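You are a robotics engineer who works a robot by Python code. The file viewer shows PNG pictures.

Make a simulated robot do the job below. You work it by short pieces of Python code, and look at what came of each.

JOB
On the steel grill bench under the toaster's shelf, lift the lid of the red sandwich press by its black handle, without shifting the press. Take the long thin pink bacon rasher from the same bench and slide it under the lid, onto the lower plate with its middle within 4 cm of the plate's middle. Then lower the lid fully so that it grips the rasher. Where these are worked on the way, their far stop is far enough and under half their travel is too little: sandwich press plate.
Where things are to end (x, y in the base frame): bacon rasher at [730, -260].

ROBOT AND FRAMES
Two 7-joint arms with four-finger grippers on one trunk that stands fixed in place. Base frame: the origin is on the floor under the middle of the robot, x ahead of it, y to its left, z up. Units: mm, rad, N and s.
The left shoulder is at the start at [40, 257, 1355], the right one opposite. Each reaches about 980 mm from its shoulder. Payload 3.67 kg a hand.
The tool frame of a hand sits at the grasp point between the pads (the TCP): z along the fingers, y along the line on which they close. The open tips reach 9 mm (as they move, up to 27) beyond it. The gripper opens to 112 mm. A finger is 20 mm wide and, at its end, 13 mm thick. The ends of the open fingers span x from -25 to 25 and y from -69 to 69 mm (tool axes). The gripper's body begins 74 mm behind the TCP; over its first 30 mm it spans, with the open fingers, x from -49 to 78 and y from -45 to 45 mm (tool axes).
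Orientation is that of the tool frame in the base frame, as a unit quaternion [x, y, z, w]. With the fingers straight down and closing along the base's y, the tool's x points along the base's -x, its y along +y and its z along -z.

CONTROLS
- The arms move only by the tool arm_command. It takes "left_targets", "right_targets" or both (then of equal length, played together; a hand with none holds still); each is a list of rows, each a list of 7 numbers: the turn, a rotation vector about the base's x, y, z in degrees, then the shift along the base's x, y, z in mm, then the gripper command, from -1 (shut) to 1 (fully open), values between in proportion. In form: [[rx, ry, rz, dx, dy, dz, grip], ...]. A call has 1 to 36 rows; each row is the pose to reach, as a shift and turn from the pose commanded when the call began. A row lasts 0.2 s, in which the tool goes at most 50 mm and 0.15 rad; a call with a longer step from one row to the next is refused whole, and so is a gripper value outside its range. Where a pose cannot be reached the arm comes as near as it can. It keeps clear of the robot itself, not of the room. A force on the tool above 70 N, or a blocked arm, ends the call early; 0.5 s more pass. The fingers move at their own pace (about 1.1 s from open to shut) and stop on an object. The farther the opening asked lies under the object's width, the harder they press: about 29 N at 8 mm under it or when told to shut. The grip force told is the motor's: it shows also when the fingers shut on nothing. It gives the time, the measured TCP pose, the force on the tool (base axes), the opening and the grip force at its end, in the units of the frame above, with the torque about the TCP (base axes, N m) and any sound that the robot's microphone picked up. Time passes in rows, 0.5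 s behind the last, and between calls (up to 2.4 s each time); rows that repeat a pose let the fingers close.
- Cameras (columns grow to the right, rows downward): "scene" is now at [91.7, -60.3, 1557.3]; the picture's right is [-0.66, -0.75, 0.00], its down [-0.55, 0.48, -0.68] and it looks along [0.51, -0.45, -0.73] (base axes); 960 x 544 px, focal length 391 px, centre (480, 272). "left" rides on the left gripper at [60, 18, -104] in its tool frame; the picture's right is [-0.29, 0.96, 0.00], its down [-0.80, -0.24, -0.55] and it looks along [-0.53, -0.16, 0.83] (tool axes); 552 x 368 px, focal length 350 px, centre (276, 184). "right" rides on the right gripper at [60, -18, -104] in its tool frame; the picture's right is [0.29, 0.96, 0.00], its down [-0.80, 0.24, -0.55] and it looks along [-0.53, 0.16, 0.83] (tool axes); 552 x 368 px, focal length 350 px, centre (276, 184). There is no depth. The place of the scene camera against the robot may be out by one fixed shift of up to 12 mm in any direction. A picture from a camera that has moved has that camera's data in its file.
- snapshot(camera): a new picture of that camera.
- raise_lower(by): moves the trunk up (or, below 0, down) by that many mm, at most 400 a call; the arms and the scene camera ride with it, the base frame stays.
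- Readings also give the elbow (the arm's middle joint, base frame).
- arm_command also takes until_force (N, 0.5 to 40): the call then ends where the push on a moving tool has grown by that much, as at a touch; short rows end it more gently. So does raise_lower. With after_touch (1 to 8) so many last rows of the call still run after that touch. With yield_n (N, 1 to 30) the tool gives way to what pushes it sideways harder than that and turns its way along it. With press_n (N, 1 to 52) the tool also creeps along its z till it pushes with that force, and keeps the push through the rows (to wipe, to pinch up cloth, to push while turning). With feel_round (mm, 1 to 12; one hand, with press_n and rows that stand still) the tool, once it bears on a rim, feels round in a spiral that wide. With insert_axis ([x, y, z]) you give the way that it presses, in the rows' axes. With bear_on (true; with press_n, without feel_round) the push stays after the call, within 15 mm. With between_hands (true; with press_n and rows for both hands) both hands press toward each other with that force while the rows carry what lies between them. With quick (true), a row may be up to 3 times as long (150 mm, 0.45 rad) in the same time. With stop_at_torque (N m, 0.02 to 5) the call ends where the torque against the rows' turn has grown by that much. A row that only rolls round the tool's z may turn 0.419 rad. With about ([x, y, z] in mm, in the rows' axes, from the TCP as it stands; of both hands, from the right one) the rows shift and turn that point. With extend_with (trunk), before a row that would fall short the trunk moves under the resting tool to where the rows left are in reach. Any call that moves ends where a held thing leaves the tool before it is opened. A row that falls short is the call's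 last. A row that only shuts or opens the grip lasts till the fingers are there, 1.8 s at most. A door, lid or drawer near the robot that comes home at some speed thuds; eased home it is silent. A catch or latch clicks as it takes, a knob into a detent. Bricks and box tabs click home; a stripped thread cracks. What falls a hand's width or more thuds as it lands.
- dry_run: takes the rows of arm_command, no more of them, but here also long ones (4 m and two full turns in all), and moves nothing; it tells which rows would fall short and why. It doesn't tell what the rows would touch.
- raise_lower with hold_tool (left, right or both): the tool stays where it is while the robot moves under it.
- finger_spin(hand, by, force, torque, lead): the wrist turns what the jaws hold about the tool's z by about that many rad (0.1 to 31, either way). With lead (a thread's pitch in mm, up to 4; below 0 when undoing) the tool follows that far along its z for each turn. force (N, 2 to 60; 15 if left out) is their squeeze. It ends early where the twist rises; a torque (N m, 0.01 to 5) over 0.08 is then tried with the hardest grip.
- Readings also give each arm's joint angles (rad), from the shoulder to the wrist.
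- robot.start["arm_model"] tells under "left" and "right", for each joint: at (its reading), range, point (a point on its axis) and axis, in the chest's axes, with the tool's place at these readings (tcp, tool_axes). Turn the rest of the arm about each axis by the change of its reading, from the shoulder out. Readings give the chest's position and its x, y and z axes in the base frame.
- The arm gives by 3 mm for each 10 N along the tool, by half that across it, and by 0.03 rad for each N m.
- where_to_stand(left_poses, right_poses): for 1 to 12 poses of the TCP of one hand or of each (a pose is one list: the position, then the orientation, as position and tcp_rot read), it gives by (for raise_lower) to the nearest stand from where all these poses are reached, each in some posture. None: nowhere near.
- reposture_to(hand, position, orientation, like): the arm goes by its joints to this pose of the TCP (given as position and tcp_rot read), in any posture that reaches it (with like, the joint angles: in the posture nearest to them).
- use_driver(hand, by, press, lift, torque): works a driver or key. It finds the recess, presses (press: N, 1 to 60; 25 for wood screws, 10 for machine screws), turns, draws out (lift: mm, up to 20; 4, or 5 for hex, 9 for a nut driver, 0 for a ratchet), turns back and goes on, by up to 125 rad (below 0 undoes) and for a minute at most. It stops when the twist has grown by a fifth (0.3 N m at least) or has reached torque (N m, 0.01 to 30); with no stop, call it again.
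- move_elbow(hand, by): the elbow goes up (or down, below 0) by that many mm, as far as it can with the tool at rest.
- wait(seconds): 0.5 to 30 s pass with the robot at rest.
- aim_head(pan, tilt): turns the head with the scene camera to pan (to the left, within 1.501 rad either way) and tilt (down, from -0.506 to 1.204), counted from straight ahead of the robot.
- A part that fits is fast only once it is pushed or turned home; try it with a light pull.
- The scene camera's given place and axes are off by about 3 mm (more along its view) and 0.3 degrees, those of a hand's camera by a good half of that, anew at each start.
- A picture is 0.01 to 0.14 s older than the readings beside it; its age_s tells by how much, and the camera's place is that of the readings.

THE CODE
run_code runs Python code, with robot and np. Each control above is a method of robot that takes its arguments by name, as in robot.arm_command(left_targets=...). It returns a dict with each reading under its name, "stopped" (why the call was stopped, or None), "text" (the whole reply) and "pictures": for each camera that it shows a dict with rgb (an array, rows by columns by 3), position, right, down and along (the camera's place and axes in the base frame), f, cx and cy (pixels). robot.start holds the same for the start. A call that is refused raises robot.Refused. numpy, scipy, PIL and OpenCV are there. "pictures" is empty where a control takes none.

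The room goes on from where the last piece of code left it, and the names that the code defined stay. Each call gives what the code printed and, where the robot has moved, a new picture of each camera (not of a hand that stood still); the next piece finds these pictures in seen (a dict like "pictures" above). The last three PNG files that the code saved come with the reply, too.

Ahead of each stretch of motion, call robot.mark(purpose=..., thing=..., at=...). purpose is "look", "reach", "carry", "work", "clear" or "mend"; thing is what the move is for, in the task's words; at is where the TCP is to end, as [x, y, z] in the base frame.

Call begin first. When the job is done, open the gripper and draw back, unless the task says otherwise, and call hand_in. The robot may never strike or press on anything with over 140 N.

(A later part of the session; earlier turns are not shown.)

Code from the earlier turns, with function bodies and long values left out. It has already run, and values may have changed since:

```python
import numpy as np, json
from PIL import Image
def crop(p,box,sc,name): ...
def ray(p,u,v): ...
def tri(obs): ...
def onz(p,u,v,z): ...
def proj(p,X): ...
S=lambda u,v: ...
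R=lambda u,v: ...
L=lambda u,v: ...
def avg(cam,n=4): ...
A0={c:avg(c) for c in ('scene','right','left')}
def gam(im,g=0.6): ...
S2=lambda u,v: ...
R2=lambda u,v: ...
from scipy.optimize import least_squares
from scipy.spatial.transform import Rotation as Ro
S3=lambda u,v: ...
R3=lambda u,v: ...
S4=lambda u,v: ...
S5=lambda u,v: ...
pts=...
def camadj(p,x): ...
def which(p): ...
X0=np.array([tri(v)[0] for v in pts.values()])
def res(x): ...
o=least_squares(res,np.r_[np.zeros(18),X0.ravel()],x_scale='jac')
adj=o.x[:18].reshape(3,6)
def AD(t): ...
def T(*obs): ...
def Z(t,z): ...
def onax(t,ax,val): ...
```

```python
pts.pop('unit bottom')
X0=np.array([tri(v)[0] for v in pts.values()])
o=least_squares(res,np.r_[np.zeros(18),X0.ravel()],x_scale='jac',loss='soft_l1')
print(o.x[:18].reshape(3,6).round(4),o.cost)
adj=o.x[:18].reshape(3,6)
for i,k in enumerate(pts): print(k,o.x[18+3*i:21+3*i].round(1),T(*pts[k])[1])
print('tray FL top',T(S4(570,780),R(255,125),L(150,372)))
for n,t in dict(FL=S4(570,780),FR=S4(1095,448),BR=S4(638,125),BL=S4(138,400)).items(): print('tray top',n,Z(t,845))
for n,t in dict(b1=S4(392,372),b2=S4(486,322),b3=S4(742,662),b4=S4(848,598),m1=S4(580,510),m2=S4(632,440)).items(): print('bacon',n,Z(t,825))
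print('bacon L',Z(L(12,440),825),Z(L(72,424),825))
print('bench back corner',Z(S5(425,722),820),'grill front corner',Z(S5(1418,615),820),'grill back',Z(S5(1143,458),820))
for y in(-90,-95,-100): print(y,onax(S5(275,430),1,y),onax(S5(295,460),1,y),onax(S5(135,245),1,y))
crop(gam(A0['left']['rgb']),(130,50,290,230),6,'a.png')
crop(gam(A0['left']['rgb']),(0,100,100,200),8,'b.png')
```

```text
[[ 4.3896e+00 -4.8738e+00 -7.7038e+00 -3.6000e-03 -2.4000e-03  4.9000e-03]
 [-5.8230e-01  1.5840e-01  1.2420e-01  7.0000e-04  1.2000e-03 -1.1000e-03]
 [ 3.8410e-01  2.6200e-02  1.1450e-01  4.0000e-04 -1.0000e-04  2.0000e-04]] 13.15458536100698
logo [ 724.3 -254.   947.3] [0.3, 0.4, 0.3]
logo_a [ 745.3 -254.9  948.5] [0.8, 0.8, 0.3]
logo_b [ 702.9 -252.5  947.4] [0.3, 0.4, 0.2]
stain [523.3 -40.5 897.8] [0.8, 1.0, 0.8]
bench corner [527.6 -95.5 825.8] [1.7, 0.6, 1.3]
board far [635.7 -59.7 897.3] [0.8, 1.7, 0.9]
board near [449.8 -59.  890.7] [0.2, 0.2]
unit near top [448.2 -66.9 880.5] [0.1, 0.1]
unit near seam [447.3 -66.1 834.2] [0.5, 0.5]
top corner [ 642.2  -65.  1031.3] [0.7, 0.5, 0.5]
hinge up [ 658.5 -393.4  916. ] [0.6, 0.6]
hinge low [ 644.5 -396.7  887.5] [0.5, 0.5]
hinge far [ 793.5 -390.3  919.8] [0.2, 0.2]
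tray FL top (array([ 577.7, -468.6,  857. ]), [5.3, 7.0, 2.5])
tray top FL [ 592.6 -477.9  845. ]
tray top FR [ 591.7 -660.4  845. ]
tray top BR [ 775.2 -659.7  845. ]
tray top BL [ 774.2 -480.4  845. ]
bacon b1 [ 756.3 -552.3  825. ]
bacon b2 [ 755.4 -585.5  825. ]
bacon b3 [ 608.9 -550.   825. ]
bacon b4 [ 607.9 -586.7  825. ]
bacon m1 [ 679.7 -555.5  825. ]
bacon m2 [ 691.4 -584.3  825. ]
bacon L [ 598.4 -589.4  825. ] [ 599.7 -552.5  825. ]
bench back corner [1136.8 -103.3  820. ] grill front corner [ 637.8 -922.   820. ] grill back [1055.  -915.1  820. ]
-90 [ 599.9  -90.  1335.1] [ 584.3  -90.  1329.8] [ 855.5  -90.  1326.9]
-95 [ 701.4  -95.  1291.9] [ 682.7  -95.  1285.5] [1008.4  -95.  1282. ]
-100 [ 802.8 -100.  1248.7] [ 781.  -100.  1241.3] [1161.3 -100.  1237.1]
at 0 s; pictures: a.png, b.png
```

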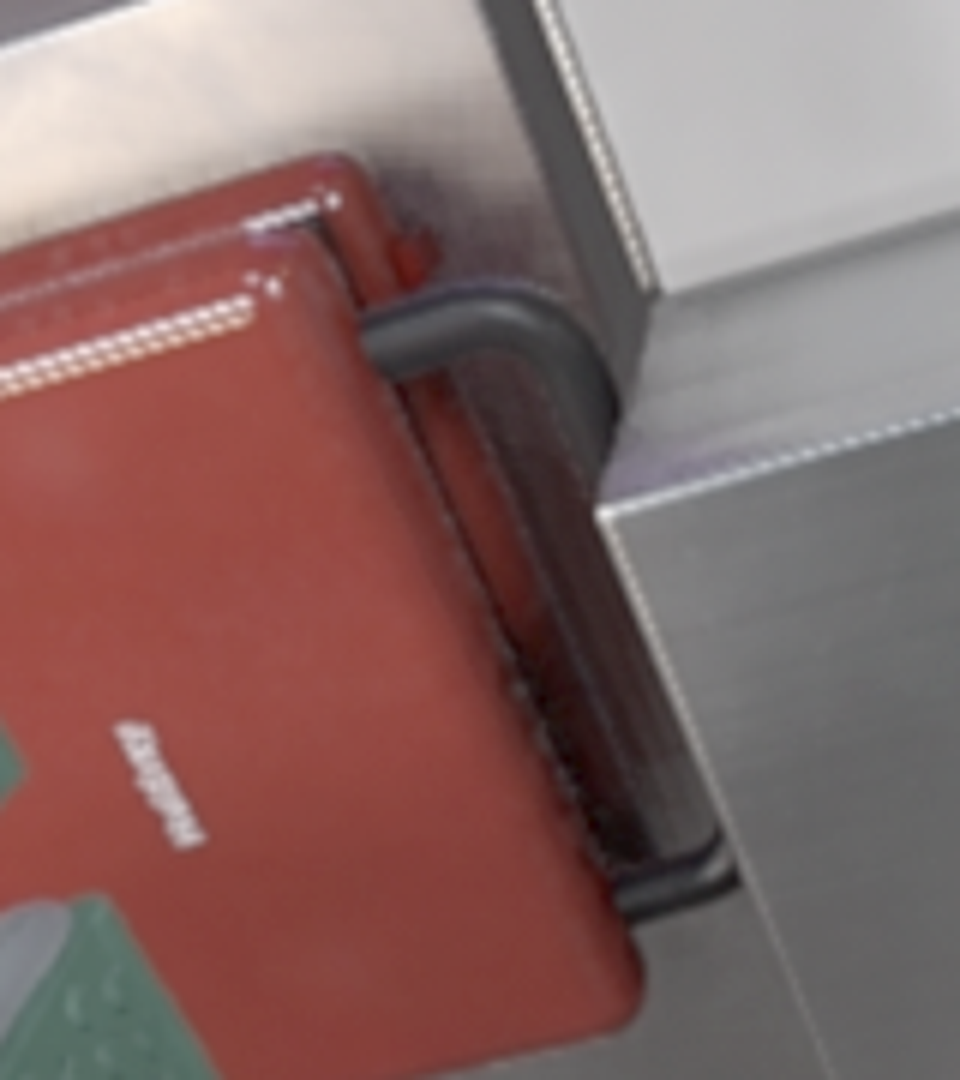

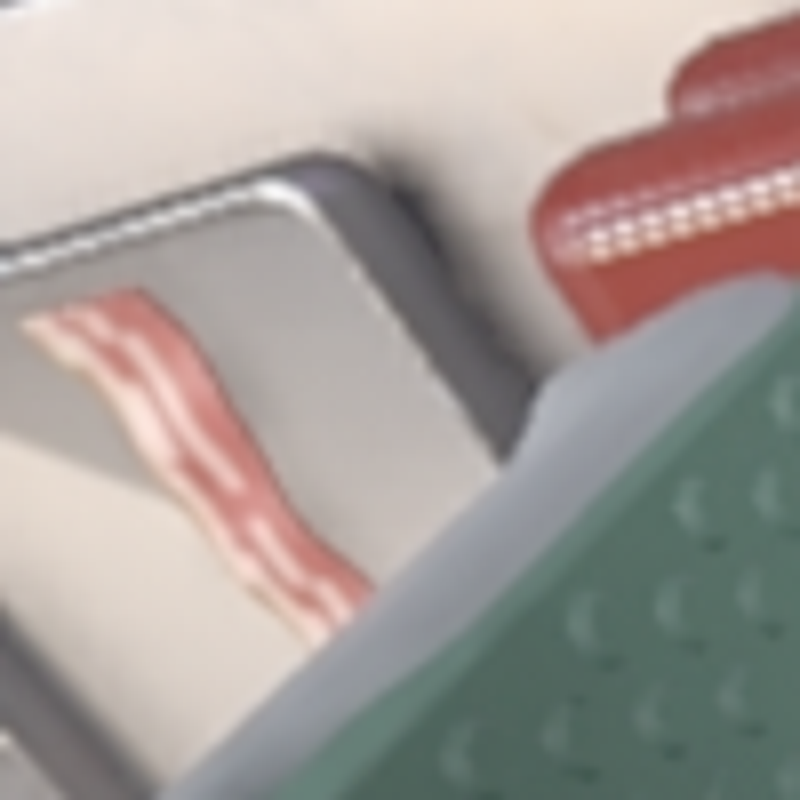

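```python
import cv2
L2=lambda u,v:(A0['left'],130+u/6,50+v/6)
def hline(x0,x1,yb,z,r,n=200):
    P=[[x0,y,z] for y in np.linspace(-142,yb-r,30)]
    P+=[[x0+r-r*np.cos(t),yb-r+r*np.sin(t),z] for t in np.linspace(0,np.pi/2,30)]
    P+=[[x,yb,z] for x in np.linspace(x0+r,x1-r,120)]
    P+=[[x1-r+r*np.sin(t),yb-r+r*np.cos(t),z] for t in np.linspace(0,np.pi/2,30)]
    P+=[[x1,y,z] for y in np.linspace(yb-r,-142,30)]
    return np.array(P)
edge=[S2(465,750),S2(420,777),S2(375,805),S2(345,807),S2(322,790),S2(260,690),S2(190,580),S2(150,520),S2(160,497),S2(200,472),S2(243,450),
S2(497,803),S2(440,838),S2(380,866),S2(335,868),S2(290,850),S2(255,800),S2(180,685),S2(110,580),S2(88,520),S2(105,475),S2(160,435),S2(212,408),
R2(925,446),R2(990,458),R2(1035,485),R2(1046,530),R2(1000,635),R2(930,790),R2(885,885),R2(840,910),R2(750,903),
R2(912,490),R2(980,505),R2(997,525),R2(950,635),R2(890,770),R2(850,855),R2(825,866),R2(765,857),
L2(362,316),L2(430,290),L2(490,273),L2(550,290),L2(600,350),L2(392,382),L2(450,362),L2(500,352),L2(530,375),L2(570,450),L2(612,878),L2(680,858),L2(632,922),L2(700,900)]
RR=[ray(*AD(t)) for t in edge]
def hres(x):
    P=hline(*x[:5]); r=[]
    for o_,d in RR: r.append(np.linalg.norm(np.cross(P-o_,d),axis=1).min()-x[5])
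    return np.array(r)
h=least_squares(hres,[620,822,-90,920,20,9],diff_step=1e-3); print(h.x.round(1),np.abs(h.fun).max().round(1),h.fun.std().round(2))

AM=robot.start['arm_model']
def fk(side,q,chest=np.array(robot.start['chest position']),CA=np.array(robot.start['chest axes']).T):
    m=AM[side]; Rm=np.eye(3); t=np.zeros(3); Pj=[]
    for i in range(7):
        p=np.array(m['point'][i]); a=np.array(m['axis'][i]); a=a/np.linalg.norm(a)
        Pj.append(Rm@p+t)
        Ri=Ro.from_rotvec(a*(q[i]-m['at'][i])).as_matrix()
        t=t+Rm@(p-Ri@p); Rm=Rm@Ri
    tcp=Rm@np.array(m['tcp'])+t; Rt=Rm@np.array(m['tool_axes']).T
    return chest+CA@tcp, CA@Rt, chest+np.array(Pj)@CA.T
print(fk('right',robot.start['right_joint angles']))
def Rgrasp(p,a=0):
    p=np.radians(p); z=np.array([np.cos(p),0,-np.sin(p)]); x=np.array([0,-1.,0]); y=np.cross(z,x)
    return Ro.from_euler('z',a,degrees=True)*Ro.from_matrix(np.c_[x,y,z])
HG=np.array([0,-380,890.])
def arc(pos,Rr,th,H=None):
    H=HG if H is None else H
    Q=Ro.from_euler('x',th,degrees=True); return H+Q.apply(np.array(pos)-H),Q*Rr
Rdown=Ro.from_quat([0,1,0,0])
G=np.array([622,-108,921.])
poses=[list(arc(G,Rgrasp(20),t)[0])+list(arc(G,Rgrasp(20),t)[1].as_quat()) for t in(0,30,60,90,110)]+[[665,-567,850,0,1,0,0],[710,-257,905,0,1,0,0],[660,-567,950,0,1,0,0]]
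poses=[[float(v) for v in p] for p in poses]
print(robot.where_to_stand(right_poses=poses)['text'])
```

```text
[623.  830.  -90.3 912.6  21.8   9.5] 3.1 1.17
(array([ 313.10746759, -288.44558848, 1434.57157655]), array([[-1.00002308e+00,  6.01931324e-04,  3.11844403e-03],
       [ 6.11858676e-04,  1.00000106e+00, -2.12393075e-04],
       [-3.11941203e-03, -2.06421057e-04, -1.00002419e+00]]), array([[  39.93301   , -181.41543   , 1355.57305   ],
       [  39.90280751, -256.91543   , 1355.49000001],
       [  36.13251335, -351.7409654 , 1401.44846759],
       [  51.00141566, -564.21658327, 1528.68073954],
       [ 143.19622253, -488.75901544, 1585.12138613],
       [ 312.45651238, -288.42002941, 1656.07678315],
       [ 312.57053032, -288.37670717, 1601.07569058]]))
by: -200.0
at 0 s; pictures: scene
```

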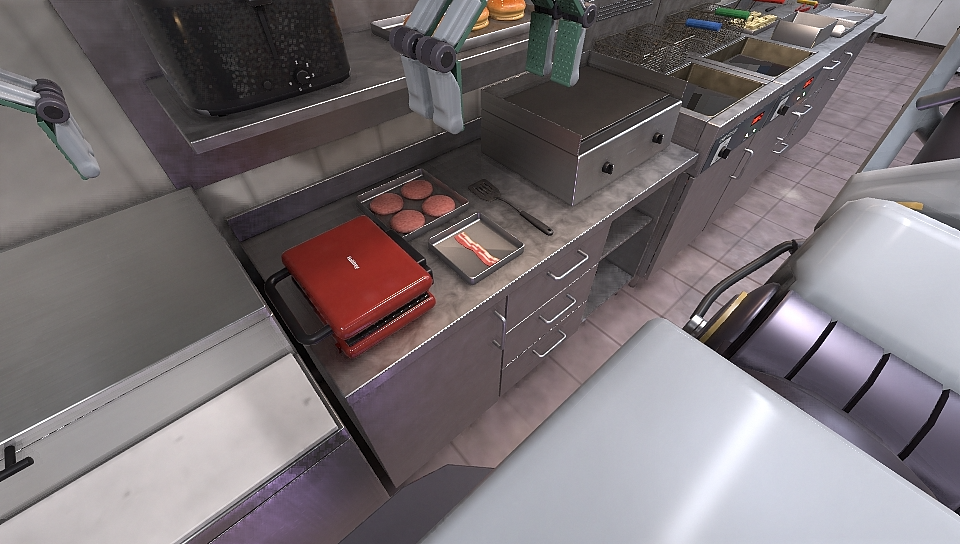

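```python
from scipy.spatial.transform import Slerp
def ik(side,q0,pos,Rr,chest,w=0.02):
    rg=np.array(AM[side]['range'])
    def f(q):
        p,Rt,_=fk(side,q,chest)
        return np.r_[(p-pos)/100,(Ro.from_matrix(Rt)*Rr.inv()).as_rotvec()*2,w*(q-q0),0.004*((q-rg.mean(1))/(rg[:,1]-rg[:,0])*2)**3]
    o=least_squares(f,np.clip(q0,rg[:,0]+.03,rg[:,1]-.03),bounds=(rg[:,0]+.02,rg[:,1]-.02)); return o.x,np.linalg.norm(o.fun[:3])*100,np.linalg.norm(o.fun[3:6])/2
def interp(a,b,n):
    sl=Slerp([0,1],Ro.concatenate([a[1],b[1]]))
    return [(np.array(a[0])+(np.array(b[0])-np.array(a[0]))*t,sl(t)) for t in np.linspace(0,1,n+1)[1:]]
G=np.array([620,-109,914.]); RG=Rgrasp(22)
dz=-200
ch=np.array(robot.start['chest position'])+[0,0,dz]
st=(np.array(robot.start['right_position'])+[0,0,dz],Ro.from_quat(robot.start['right_tcp_rot']))
pre=(G-RG.apply([0,0,90]),RG)
op=arc(G,RG,100)
keys=[pre,(G,RG)]+[arc(G,RG,t) for t in (25,50,75,100)]+[(op[0]-op[1].apply([0,0,90]),op[1]),(np.array([600,-590,980]),Rdown),(np.array([665,-567,850]),Rdown),(np.array([500,-520,960]),Rdown),(np.array([500,-257,980]),Rdown),(np.array([710,-257,905]),Rdown)]
q=np.array(robot.start['right_joint angles']); cur=st
for k in keys:
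    for p_,r_ in interp(cur,k,8): q,e,ea=ik('right',q,p_,r_,ch)
    cur=k; print(np.round(k[0]),q.round(2),round(e,1),round(ea,3),'elbow',fk('right',q,ch)[2][3].round())
def rows_from(base,poses,grips):
    if np.isscalar(grips): grips=[grips]*len(poses)
    return [[float(v) for v in list((r*base[1].inv()).as_rotvec(degrees=True))+list(np.array(p)-base[0])+[g]] for (p,r),g in zip(poses,grips)]
print(robot.dry_run(right_targets=rows_from(st,keys,0.))['text'])
```

```text
[ 537. -109.  948.] [-1.12  2.55  0.81  2.36 -2.84  1.4  -2.55] 1.6 0.022 elbow [ 324. -435. 1267.]
[ 620. -109.  914.] [-1.13  2.55  0.76  2.13 -2.84  1.12 -2.59] 15.9 0.087 elbow [ 324. -436. 1263.]
[ 620. -145. 1026.] [-1.1   2.23  0.95  2.24 -2.84  0.98 -2.49] 1.7 0.025 elbow [ 258. -520. 1245.]
[ 620. -224. 1113.] [-1.01  1.84  1.01  2.28 -2.78  0.64 -2.38] 0.0 0.0 elbow [ 152. -588. 1205.]
[ 620. -333. 1158.] [-0.85  1.55  0.92  2.18 -2.48  0.27 -2.45] 0.0 0.0 elbow [  66. -609. 1152.]
[ 620. -451. 1153.] [-1.13  1.41  1.13  1.99 -2.82 -0.12 -1.79] 0.0 0.0 elbow [  21. -609. 1131.]
[ 537. -484. 1147.] [-1.13  1.14  1.13  2.13 -2.84 -0.2  -1.86] 6.7 0.092 elbow [ -64. -588. 1091.]
[ 600 -590  980] [-1.13  1.96  1.08  1.31 -1.44  1.51 -2.98] 8.8 0.094 elbow [ 189. -572. 1209.]
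[ 665 -567  850] [-1.13  2.27  0.57  1.17 -1.12  1.05 -2.98] 16.8 0.151 elbow [ 268. -515. 1232.]
[ 500 -520  960] [-0.88  1.7   0.89  1.76 -1.49  1.56 -2.85] 0.0 0.0 elbow [ 108. -602. 1185.]
[ 500 -257  980] [-0.89  2.16  0.9   2.   -1.27  1.36 -2.28] 0.0 0.0 elbow [ 221. -535. 1277.]
[ 710 -257  905] [-1.13  2.55  0.8   1.34 -1.08  1.08 -2.63] 22.5 0.112 elbow [ 324. -435. 1264.]
right hand would fall short: row 2, 3, 4, 6, 7, 8, 9, 10 (row 2: joint 1, 2, 5 at its end (1 is at the shoulder); short by 55.0 mm and 0.017 rad; another posture of the arm reaches the last pose; with extend_with the robot looks for a place from which the rows are in reach)
at 0 s; pictures: scene
```

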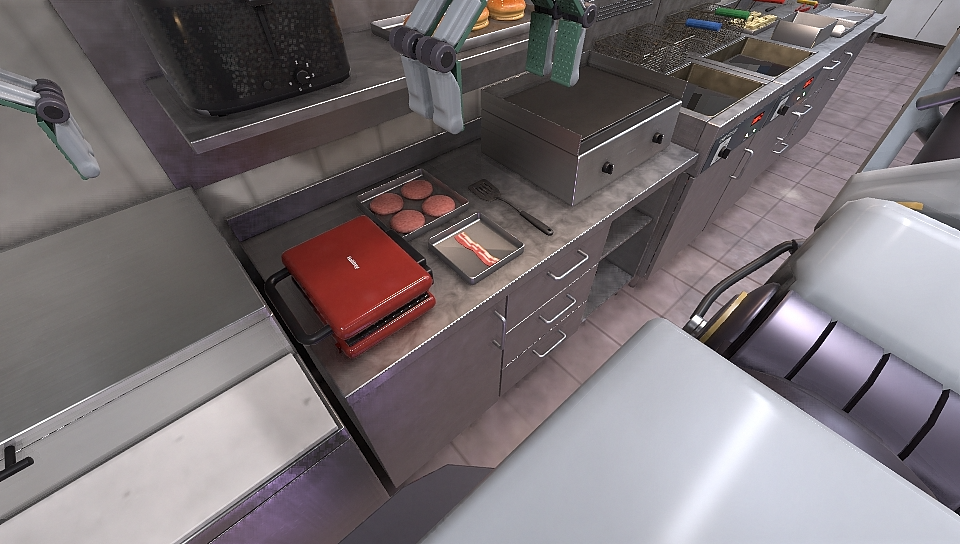

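```python
rg=np.array(AM['right']['range'])
def margin(q): return float(np.minimum(q-rg[:,0],rg[:,1]-q).min())
def ik2(q0,pos,Rr,chest,w=0.03,side='right'):
    rg=np.array(AM[side]['range'])
    def f(q):
        p,Rt,_=fk(side,q,chest)
        return np.r_[(p-pos)/10,(Ro.from_matrix(Rt)*Rr.inv()).as_rotvec()*20,w*(q-q0),0.03*((q-rg.mean(1))/(rg[:,1]-rg[:,0])*2)**3]
    o=least_squares(f,np.clip(q0,rg[:,0]+.03,rg[:,1]-.03),bounds=(rg[:,0]+.02,rg[:,1]-.02),max_nfev=40); return o.x,np.linalg.norm(o.fun[:3])*10,np.linalg.norm(o.fun[3:6])/20
rng=np.random.default_rng(0); sols=[]
import time; t0=time.time()
for i in range(24):
    q,e,ea=ik2(rng.uniform(rg[:,0],rg[:,1]),G,RG,ch,w=0.0)
    if e<1 and ea<.01 and not any(np.abs(q-s_).max()<.5 for s_ in sols): sols.append(q)
for q in sols: print(q.round(2),fk('right',q,ch)[2][3].round())
print(time.time()-t0)
```

```text
[-0.07 -0.38 -0.22  2.1  -0.43 -0.89 -1.58] [  50. -119.  831.]
[ 2.1   0.35 -2.54  2.1  -2.84  1.18 -2.32] [ 344. -360. 1302.]
[ 0.49  0.59 -0.86  2.1  -0.22 -1.24 -0.51] [ 201. -433.  895.]
[-0.02 -0.21 -0.29  2.1   2.71  0.95  1.74] [  64. -173.  813.]
[ 0.11  0.13 -0.45  2.1  -0.38 -1.08 -1.05] [ 108. -289.  811.]
[ 1.7   0.68 -2.12  2.1   0.14 -1.28  0.38] [ 330. -458. 1176.]
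5.023644685745239
at 0 s; pictures: none, as the robot has not moved
```

```python
def mkkeys(p,a=0):
    RG=Rgrasp(p,a); pre=(G-RG.apply([0,0,90]),RG); op=arc(G,RG,100)
    return [pre,(G,RG)]+[arc(G,RG,t) for t in (25,50,75,100)]+[(op[0]-op[1].apply([0,0,90]),op[1]),(np.array([600,-590,980]),Rdown),(np.array([665,-567,850]),Rdown),(np.array([500,-520,960]),Rdown),(np.array([500,-257,980]),Rdown),(np.array([710,-257,905]),Rdown)]
for dz_ in(-250,-320,-390):
  for p in (22,32):
    st_=(np.array(robot.start['right_position'])+[0,0,dz_],Ro.from_quat(robot.start['right_tcp_rot']))
    print(dz_,p,robot.dry_run(right_targets=rows_from(st_,mkkeys(p),0.))['text'][:230])
```

```text
-250 22 right hand would fall short: row 6, 7, 8, 9, 10 (row 6: joint 1, 7 at its end (1 is at the shoulder); short by 39.0 mm and 0.157 rad; another posture of the arm reaches the last pose; with extend_with the robot looks for a place f
-250 32 right hand would fall short: row 8, 9, 10, 11, 12 (row 8: joint 2, 5 at its end (1 is at the shoulder); short by 80.0 mm and 0.698 rad; another posture of the arm reaches the last pose; with extend_with the robot looks for a place
-320 22 right hand would fall short: row 6, 7, 8, 9, 10 (row 6: joint 7 at its end (1 is at the shoulder); short by 33.0 mm and 0.105 rad; another posture of the arm reaches the last pose; with extend_with the robot looks for a place from
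-320 32 right hand would fall short: row 8, 9, 10, 11, 12 (row 8: joint 2, 5 at its end (1 is at the shoulder); short by 94.0 mm and 0.838 rad; another posture of the arm reaches the last pose; with extend_with the robot looks for a place
-390 22 right hand would fall short: row 6, 7, 8, 9, 10 (row 6: joint 7 at its end (1 is at the shoulder); short by 33.0 mm and 0.105 rad; another posture of the arm reaches the last pose; with extend_with the robot looks for a place from
-390 32 right hand would fall short: row 4, 5, 6, 7, 8, 9, 10, 12 (row 4: joint 7 at its end (1 is at the shoulder); short by 50.0 mm and 0.209 rad; another posture of the arm reaches the last pose; with extend_with the robot looks for a
at 0 s; pictures: scene
```

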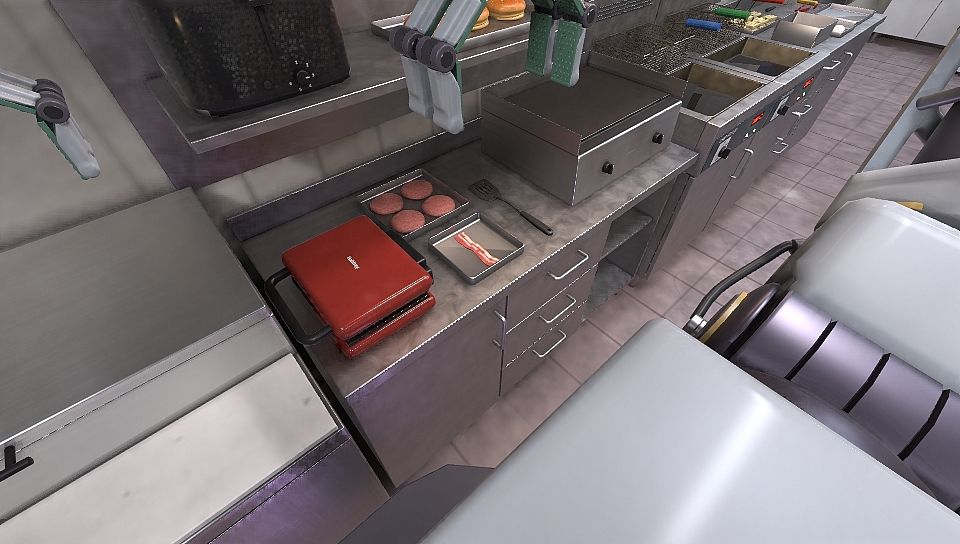

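```python
CA=np.array(robot.start['chest axes']).T
def unit(v): return np.array(v,float)/np.linalg.norm(v)
def rot(a,t): return Ro.from_rotvec(np.array(a)*t).as_matrix()
def sub1(a,u,v):
    u=u-a*(a@u); v=v-a*(a@v); return np.arctan2(a@np.cross(u,v),u@v)
def three(a1,a2,a3,M):
    u=a3; v=M@a3; c=a1@a2
    al=(c*(a2@u)-a1@v)/(c*c-1); be=(c*(a1@v)-a2@u)/(c*c-1); cr=np.cross(a1,a2)
    g2=(1-al*al-be*be-2*al*be*c)/(cr@cr); out=[]
    for sg in(1,-1):
        z=al*a1+be*a2+sg*np.sqrt(max(g2,0))*cr
        t2=sub1(a2,u,z); t1=sub1(a1,z,v)
        N=(rot(a1,t1)@rot(a2,t2)).T@M; w=unit(np.cross(a3,a2)); out.append((t1,t2,sub1(a3,w,N@w)))
    return out
def allik(side,pos,Rr,chest,sw):
    m=AM[side]; A=[unit(a) for a in m['axis']]; Pn=np.array(m['point']); at=np.array(m['at']); rg=np.array(m['range'])
    Sx=Pn[1]; W0=Pn[5]; E=Pn[3]; T0=np.array(m['tool_axes']).T
    Rt=CA.T@Rr.as_matrix()@np.linalg.inv(T0); W=CA.T@(np.array(pos)-chest)+Rt@(W0-np.array(m['tcp']))
    d=np.linalg.norm(W-Sx); qs=np.linspace(0.3,2.6,60)
    ds=[np.linalg.norm(E+rot(A[3],t-at[3])@(W0-E)-Sx) for t in qs]
    if d>max(ds) or d<min(ds): return []
    q4=np.interp(-d,-np.array(ds),qs); R4=rot(A[3],q4-at[3]); W1=E+R4@(W0-E)
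    def fr(n,e): e=unit(e-n*(n@e)); return np.c_[n,e,np.cross(n,e)]
    n=unit(W-Sx); out=[]
    for s_ in sw:
        e=rot(n,np.radians(s_)*(1 if side=='right' else -1))@np.array([0,0,1.])
        Ms=fr(n,e)@fr(unit(W1-Sx),E-Sx).T
        for t in three(A[0],A[1],A[2],Ms):
            for u in three(A[4],A[5],A[6],(Ms@R4).T@Rt):
                q=at+np.r_[t,q4-at[3],u]; mid=rg.mean(1); q=(q-mid+np.pi)%(2*np.pi)-np.pi+mid
                out.append((s_,q,float(np.minimum(q-rg[:,0],rg[:,1]-q).min())))
    return out
def report(keys,ch,side='right'):
    for k in keys:
        o=allik(side,k[0],k[1],ch,range(-30,181,15)); line=''
        for sb in(0,1):
            for wb in(-1,1):
                c=[x for x in o if (x[1][1]>np.pi/2)==sb and np.sign(x[1][5])==wb and x[2]>0]
                if c:
                    b=max(c,key=lambda x:x[2]); line+=f' | S{sb}W{wb:+d} sw{min(x[0] for x in c)}..{max(x[0] for x in c)} m{b[2]:.2f} q5={b[1][4]:.1f} q7={b[1][6]:.1f}'
        print(np.round(k[0]),line)
for dz_ in(-200,-280):
    print(dz_); report(mkkeys(22),np.array(robot.start['chest position'])+[0,0,dz_])
```

```text
-200
[ 537. -109.  948.]  | S0W-1 sw45..180 m0.16 q5=0.3 q7=0.6 | S0W+1 sw45..180 m0.16 q5=2.7 q7=2.0 | S1W-1 sw60..60 m0.02 q5=0.3 q7=0.6
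[ 620. -109.  914.]  | S0W-1 sw45..180 m0.42 q5=0.1 q7=0.3 | S0W+1 sw45..180 m0.13 q5=2.7 q7=1.9
[ 620. -145. 1026.]  | S0W-1 sw60..180 m0.27 q5=0.2 q7=0.6 | S1W-1 sw45..60 m0.23 q5=0.2 q7=0.9
[ 620. -224. 1113.]  | S0W-1 sw75..180 m0.24 q5=0.4 q7=0.6 | S0W+1 sw75..180 m0.24 q5=-2.6 q7=2.7 | S1W-1 sw45..75 m0.24 q5=0.1 q7=1.3 | S1W+1 sw75..75 m0.01 q5=-2.8 q7=-2.2
[ 620. -333. 1158.]  | S0W-1 sw-30..180 m0.33 q5=0.9 q7=0.3 | S0W+1 sw-30..180 m0.33 q5=-2.3 q7=2.5 | S1W-1 sw45..90 m0.33 q5=-0.8 q7=2.5 | S1W+1 sw30..90 m0.33 q5=2.4 q7=-0.6
[ 620. -451. 1153.]  | S0W-1 sw-30..180 m0.52 q5=2.2 q7=-0.7 | S0W+1 sw-30..180 m0.52 q5=-0.9 q7=2.5 | S1W-1 sw30..105 m0.40 q5=-2.5 q7=-2.1 | S1W+1 sw30..105 m0.52 q5=1.5 q7=0.5
[ 537. -484. 1147.]  | S0W-1 sw-30..180 m0.39 q5=2.0 q7=-0.6 | S0W+1 sw-30..180 m0.39 q5=-1.1 q7=2.6 | S1W-1 sw30..135 m0.39 q5=-1.8 q7=-2.5 | S1W+1 sw30..135 m0.39 q5=1.3 q7=0.6
[ 600 -590  980]  | S0W-1 sw-30..120 m0.38 q5=1.6 q7=0.0 | S0W+1 sw-30..-30 m0.17 q5=0.6 q7=2.3 | S1W-1 sw30..75 m0.32 q5=2.1 q7=-0.0 | S1W+1 sw30..30 m0.10 q5=-0.6 q7=2.9
[ 665 -567  850]  | S0W-1 sw-30..180 m0.65 q5=1.8 q7=-0.0 | S0W+1 sw-30..150 m0.11 q5=-2.6 q7=2.9
[ 500 -520  960]  | S0W-1 sw-30..120 m0.40 q5=1.6 q7=0.3 | S0W+1 sw-30..120 m0.16 q5=0.7 q7=2.2 | S1W-1 sw30..75 m0.59 q5=1.8 q7=0.3 | S1W+1 sw60..75 m0.13 q5=-1.4 q7=-2.9
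[ 500 -257  980]  | S0W-1 sw60..105 m0.47 q5=1.8 q7=0.9 | S0W+1 sw60..105 m0.47 q5=-1.3 q7=-2.3 | S1W-1 sw45..75 m0.30 q5=2.0 q7=0.8 | S1W+1 sw45..75 m0.30 q5=-1.2 q7=-2.3
[ 710 -257  905]  | S0W-1 sw45..150 m0.60 q5=1.8 q7=0.5 | S0W+1 sw45..150 m0.38 q5=-1.6 q7=-2.6
-280
[ 537. -109.  948.]  | S0W-1 sw30..180 m0.10 q5=0.5 q7=0.7 | S0W+1 sw30..180 m0.10 q5=-2.6 q7=-2.5 | S1W-1 sw60..60 m0.10 q5=0.5 q7=0.5 | S1W+1 sw60..60 m0.10 q5=-2.7 q7=-2.7
[ 620. -109.  914.]  | S0W-1 sw45..180 m0.34 q5=0.3 q7=0.2 | S0W+1 sw45..180 m0.10 q5=-2.8 q7=-2.7 | S1W-1 sw60..60 m0.04 q5=0.4 q7=0.5 | S1W+1 sw60..60 m0.04 q5=-2.8 q7=-2.7
[ 620. -145. 1026.]  | S0W-1 sw60..180 m0.26 q5=0.5 q7=0.5 | S0W+1 sw60..120 m0.21 q5=-2.6 q7=-2.7 | S1W-1 sw45..75 m0.26 q5=0.5 q7=0.7 | S1W+1 sw45..75 m0.21 q5=-2.7 q7=-2.4
[ 620. -224. 1113.]  | S0W-1 sw75..180 m0.27 q5=0.7 q7=0.4 | S0W+1 sw75..180 m0.27 q5=-2.4 q7=-2.7 | S1W-1 sw45..75 m0.27 q5=0.5 q7=1.1 | S1W+1 sw60..75 m0.27 q5=-2.5 q7=-2.4
[ 620. -333. 1158.]  | S0W-1 sw-30..180 m0.37 q5=1.1 q7=0.2 | S0W+1 sw-30..180 m0.35 q5=-2.4 q7=2.7 | S1W-1 sw60..90 m0.37 q5=-0.7 q7=2.5 | S1W+1 sw45..90 m0.37 q5=2.5 q7=-0.6
[ 620. -451. 1153.]  | S0W-1 sw-30..180 m0.54 q5=1.9 q7=-0.3 | S0W+1 sw-30..180 m0.27 q5=2.3 q7=1.1 | S1W-1 sw30..105 m0.54 q5=-2.0 q7=-2.3 | S1W+1 sw30..105 m0.54 q5=1.2 q7=0.8
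[ 537. -484. 1147.]  | S0W-1 sw-30..180 m0.40 q5=1.9 q7=-0.3 | S0W+1 sw-30..180 m0.26 q5=2.2 q7=1.1 | S1W-1 sw45..135 m0.40 q5=-2.2 q7=-2.0 | S1W+1 sw45..135 m0.40 q5=0.9 q7=1.1
[ 600 -590  980]  | S0W-1 sw-30..120 m0.28 q5=1.9 q7=-0.0 | S0W+1 sw-30..-15 m0.22 q5=0.5 q7=2.3 | S1W-1 sw30..75 m0.37 q5=2.1 q7=-0.1 | S1W+1 sw30..45 m0.08 q5=-0.5 q7=2.9
[ 665 -567  850]  | S0W-1 sw-30..165 m0.55 q5=1.8 q7=-0.0 | S0W+1 sw-30..165 m0.09 q5=0.6 q7=2.4 | S1W-1 sw30..45 m0.08 q5=2.6 q7=-0.2 | S1W+1 sw30..30 m0.08 q5=-0.6 q7=2.9
[ 500 -520  960]  | S0W-1 sw-30..105 m0.30 q5=1.7 q7=0.3 | S0W+1 sw-30..105 m0.21 q5=0.6 q7=2.2 | S1W-1 sw30..90 m0.48 q5=1.9 q7=0.2 | S1W+1 sw60..90 m0.14 q5=-1.4 q7=-2.9
[ 500 -257  980]  | S0W-1 sw60..105 m0.46 q5=1.9 q7=0.9 | S0W+1 sw60..105 m0.46 q5=-1.2 q7=-2.3 | S1W-1 sw45..75 m0.28 q5=2.1 q7=0.8 | S1W+1 sw45..75 m0.28 q5=-1.0 q7=-2.4
[ 710 -257  905]  | S0W-1 sw45..135 m0.50 q5=1.8 q7=0.5 | S0W+1 sw45..135 m0.37 q5=-1.5 q7=-2.6
at 0 s; pictures: none, as the robot has not moved
```

```python
ch0=np.array(robot.start['chest position']); q0=np.array(robot.start['right_joint angles'])
for tgt in ([500,-150,1170],[510,-130,1160],[480,-200,1190]):
  for sw,q1,m in allik('right',np.array(tgt,float),Rgrasp(22),ch0,[60,75,90,105]):
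    if q1[1]<np.pi/2 and q1[5]<0 and m>0:
        Pp=np.array([fk('right',q0+(q1-q0)*t)[0] for t in np.linspace(0,1,21)]); a,b=Pp[0],Pp[-1]
        tt=np.clip((Pp-a)@(b-a)/((b-a)@(b-a)),0,1); dev=np.linalg.norm(Pp-a-tt[:,None]*(b-a),axis=1).max()
        print(tgt,sw,q1.round(2),round(m,2),'dev',dev.round(),Pp.min(0).round(),Pp.max(0).round())
```

```text
[510, -130, 1160] 60 [ 2.08  0.66 -2.4   2.46  0.25 -1.43  0.61] 0.05 dev 228.0 [ 313. -288. 1160.] [ 518.    8. 1465.]
[510, -130, 1160] 75 [ 1.82  0.83 -2.17  2.46  0.15 -1.48  0.38] 0.05 dev 200.0 [ 313. -288. 1160.] [ 552.  -58. 1453.]
[510, -130, 1160] 90 [ 1.45  0.94 -1.83  2.46  0.05 -1.5   0.15] 0.05 dev 186.0 [ 313. -288. 1160.] [ 571. -110. 1442.]
[510, -130, 1160] 105 [ 1.01  0.95 -1.42  2.46 -0.06 -1.5  -0.08] 0.05 dev 180.0 [ 313. -288. 1160.] [ 578. -130. 1435.]
at 0 s; pictures: none, as the robot has not moved
```

```python
RG=Rgrasp(22); tgt=np.array([525,-118,1125.])
c=[x for x in allik('right',tgt,RG,ch0,[95]) if x[1][1]<np.pi/2 and x[1][5]<0][0]; q1=c[1]; print(q1.round(2),c[2])
Pp=np.array([fk('right',q0+(q1-q0)*t)[0] for t in np.linspace(0,1,11)]); print(Pp.round())
robot.mark(purpose='reach',thing='black handle of the sandwich press',at=[620,-109,914])
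def show(r,side='right'):
    print({k:r[k] for k in r if k.startswith(side) or k in('stopped','t','trunk travel left (down, up)')})
    for l in r['text'].split('\n'):
        if not l.startswith(('left_','right_','chest','trunk','head','t:')): print('  ',l)
r=robot.reposture_to(hand='right',position=[float(v) for v in tgt],orientation=[float(v) for v in RG.as_quat()],like=[float(v) for v in q1]); show(r)
```

```text
[ 1.27  0.89 -1.74  2.37 -0.05 -1.48  0.11] 0.14310933466613696
[[ 313. -288. 1435.]
 [ 352. -253. 1411.]
 [ 395. -220. 1409.]
 [ 441. -196. 1419.]
 [ 488. -184. 1426.]
 [ 533. -176. 1416.]
 [ 570. -164. 1384.]
 [ 591. -146. 1329.]
 [ 591. -124. 1260.]
 [ 567. -111. 1188.]
 [ 525. -118. 1125.]]
{'stopped': None, 't': 8.2, 'right_position': [524.1, -120.1, 1123.4], 'right_tcp_rot': [-0.586, 0.586, -0.395, 0.396], 'right_ft_force': [0.1, 0.1, -0.7], 'right_ft_torque': [-0.03, 0.0, -0.01], 'right_grip_width': 112.0, 'right_grasp_force': 0.1, 'right_joint angles': [1.216, 0.902, -1.693, 2.389, -0.073, -1.487, 0.082], 'right_elbow': [264.0, -512.1, 1266.9], 'trunk travel left (down, up)': [-475.0, 39.0]}
at 8 s; pictures: scene, right
```

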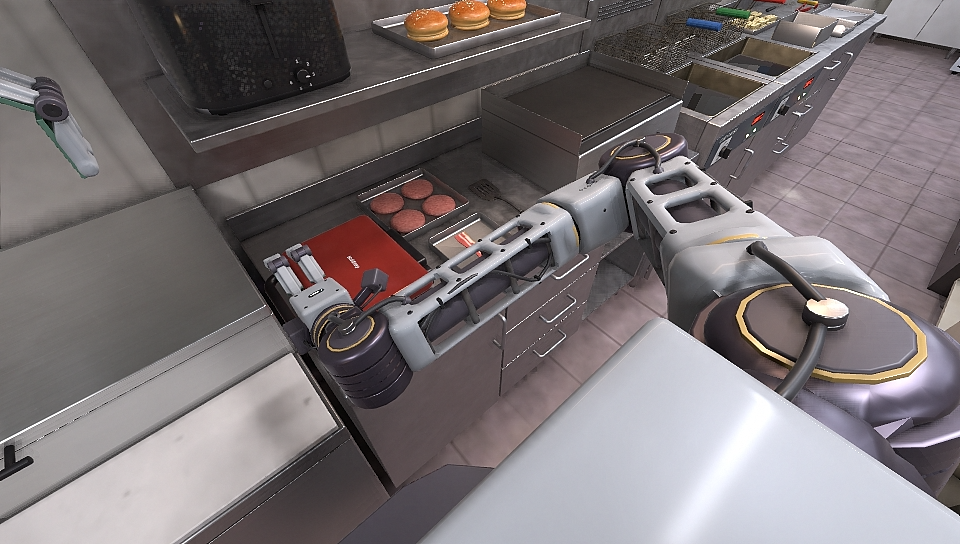

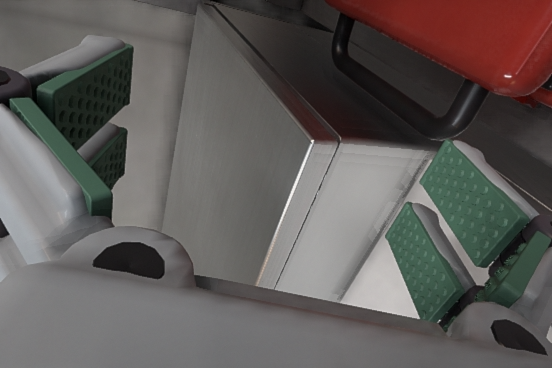

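```python
A1={c:seen[c] for c in('scene','right')}
def overlay(p,P,box,sc,name,g=0.6,col=(0,255,255)):
    im=Image.fromarray(gam(p['rgb'],g)).crop(box); im=np.array(im.resize((im.width*sc,im.height*sc),Image.BICUBIC))
    for X in P:
        u=(proj(p,X)-box[:2])*sc; cv2.circle(im,(int(u[0]),int(u[1])),2,col,-1)
    Image.fromarray(im).save(name)
def toolpose(r,side='right'): return np.array(r[side+'_position']),Ro.from_quat(r[side+'_tcp_rot'])
tp,tr=toolpose(r)
box_=[tp+tr.apply([x,y,z]) for x in(-49,78) for y in(-45,45) for z in(-74,-104)]+[tp,tp+tr.apply([0,0,-221]),tp+tr.apply([60,-18,-104])]
overlay(camadj(A1['scene'],adj[0]),box_,(240,220,440,420),5,'a.png')
overlay(A1['right'],hline(*h.x[:5])[::4],(300,0,552,170),5,'b.png')
```

```text
at 8 s; pictures: a.png, b.png
```

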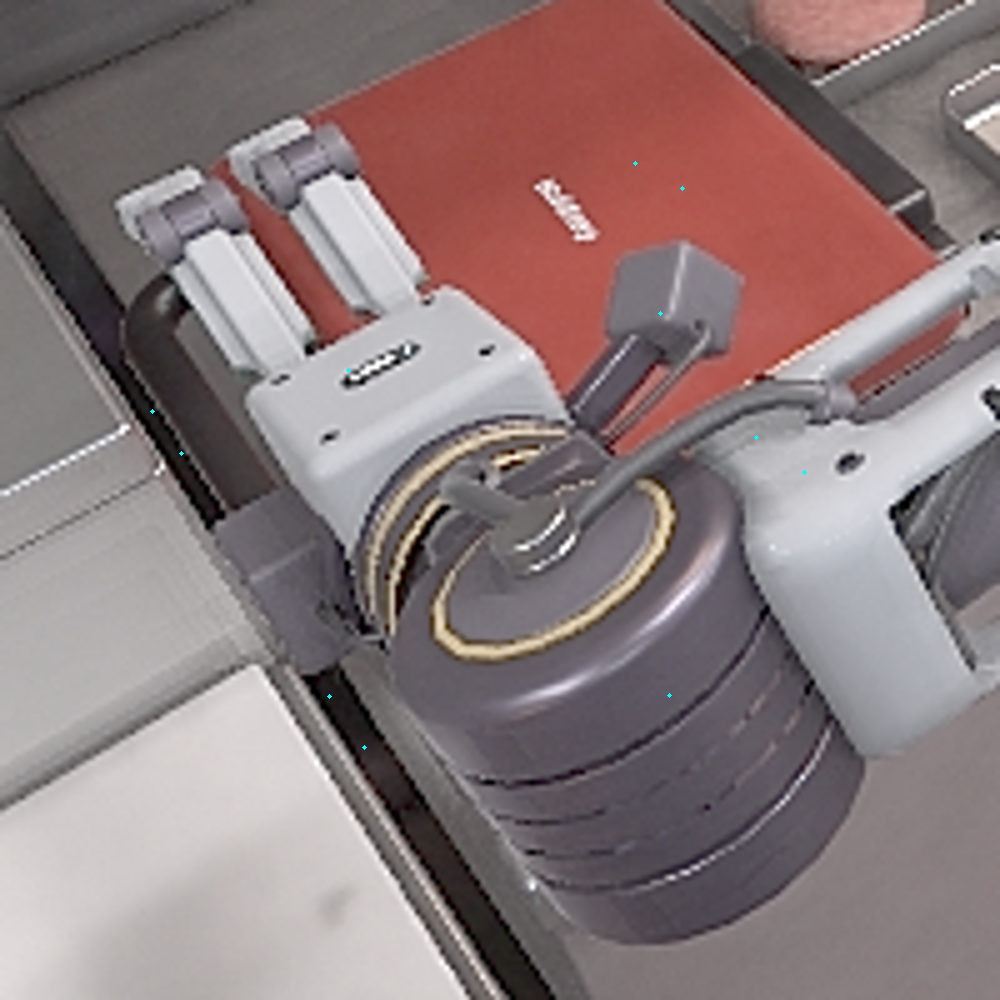

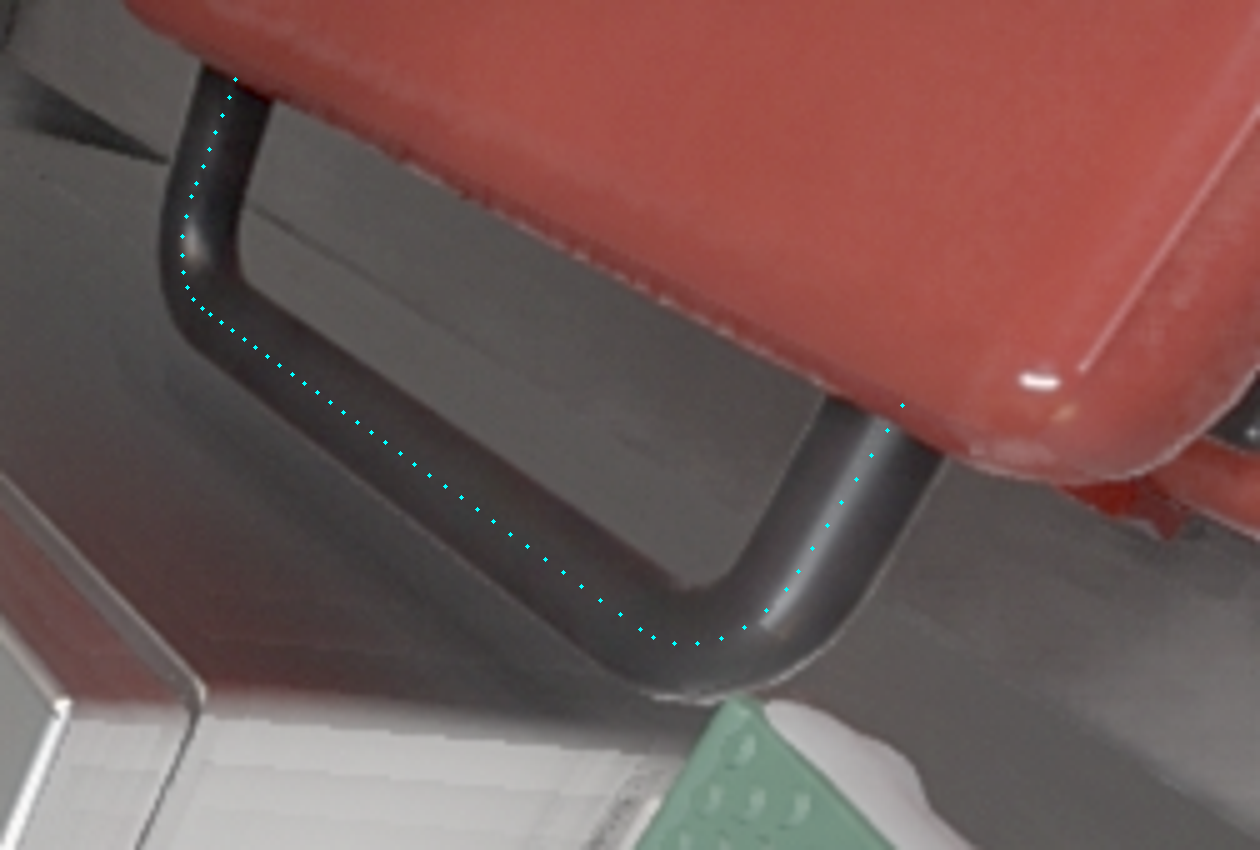

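```python
r=robot.raise_lower(by=-160); show(r); print(r['chest position'],r['left_position'])
```

```text
{'stopped': None, 't': 10.7, 'right_position': [525.7, -118.4, 964.0], 'right_tcp_rot': [-0.586, 0.586, -0.395, 0.396], 'right_ft_force': [0.4, -0.4, 0.0], 'right_ft_torque': [0.04, -0.02, 0.01], 'right_grip_width': 112.0, 'right_grasp_force': 0.0, 'right_joint angles': [1.218, 0.901, -1.693, 2.388, -0.072, -1.487, 0.08], 'right_elbow': [266.3, -512.2, 1106.9], 'trunk travel left (down, up)': [-315.0, 199.0]}
[6.0, -0.3, 1193.3] [504.7, 46.7, 1234.2]
at 11 s; pictures: scene, right, left
```

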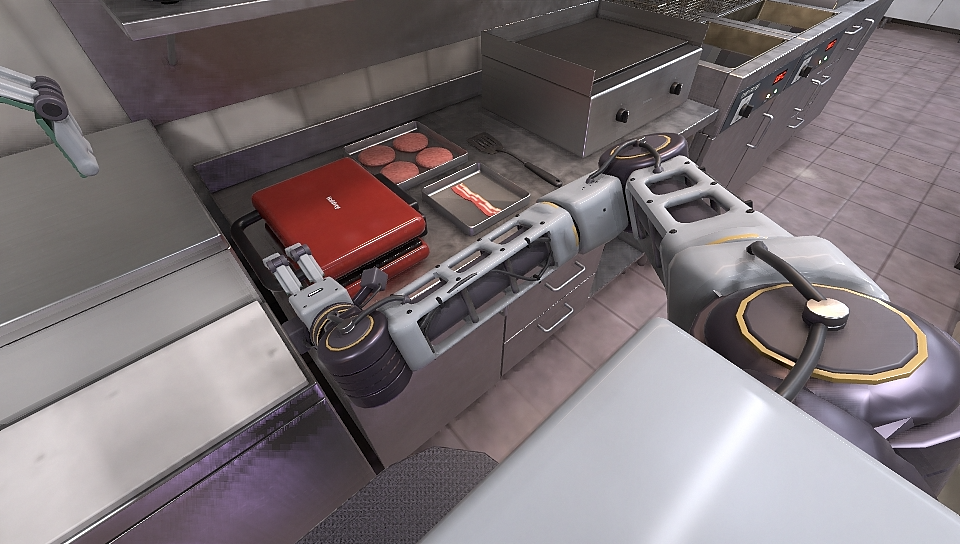

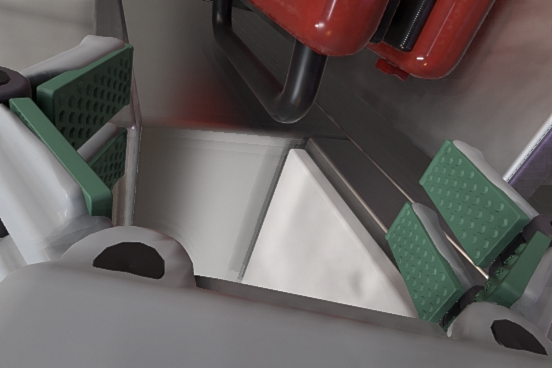

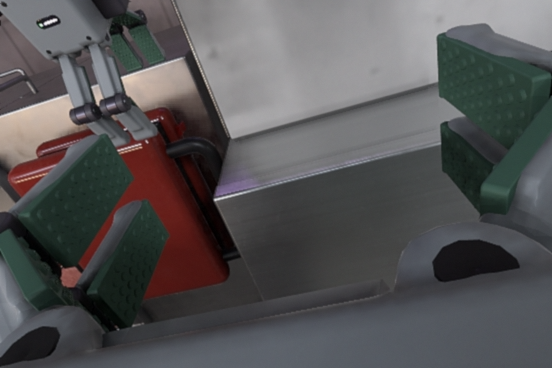

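```python
A2={c:avg(c,3) for c in('scene','right','left')}
overlay(A2['right'],hline(*h.x[:5])[::4],(190,0,470,160),5,'a.png')
crop(gam(A2['scene']['rgb']),(320,140,560,290),5,'b.png')
crop(gam(A2['left']['rgb']),(0,0,260,300),4,'c.png')
```

```text
at 11 s; pictures: a.png, b.png, c.png
```

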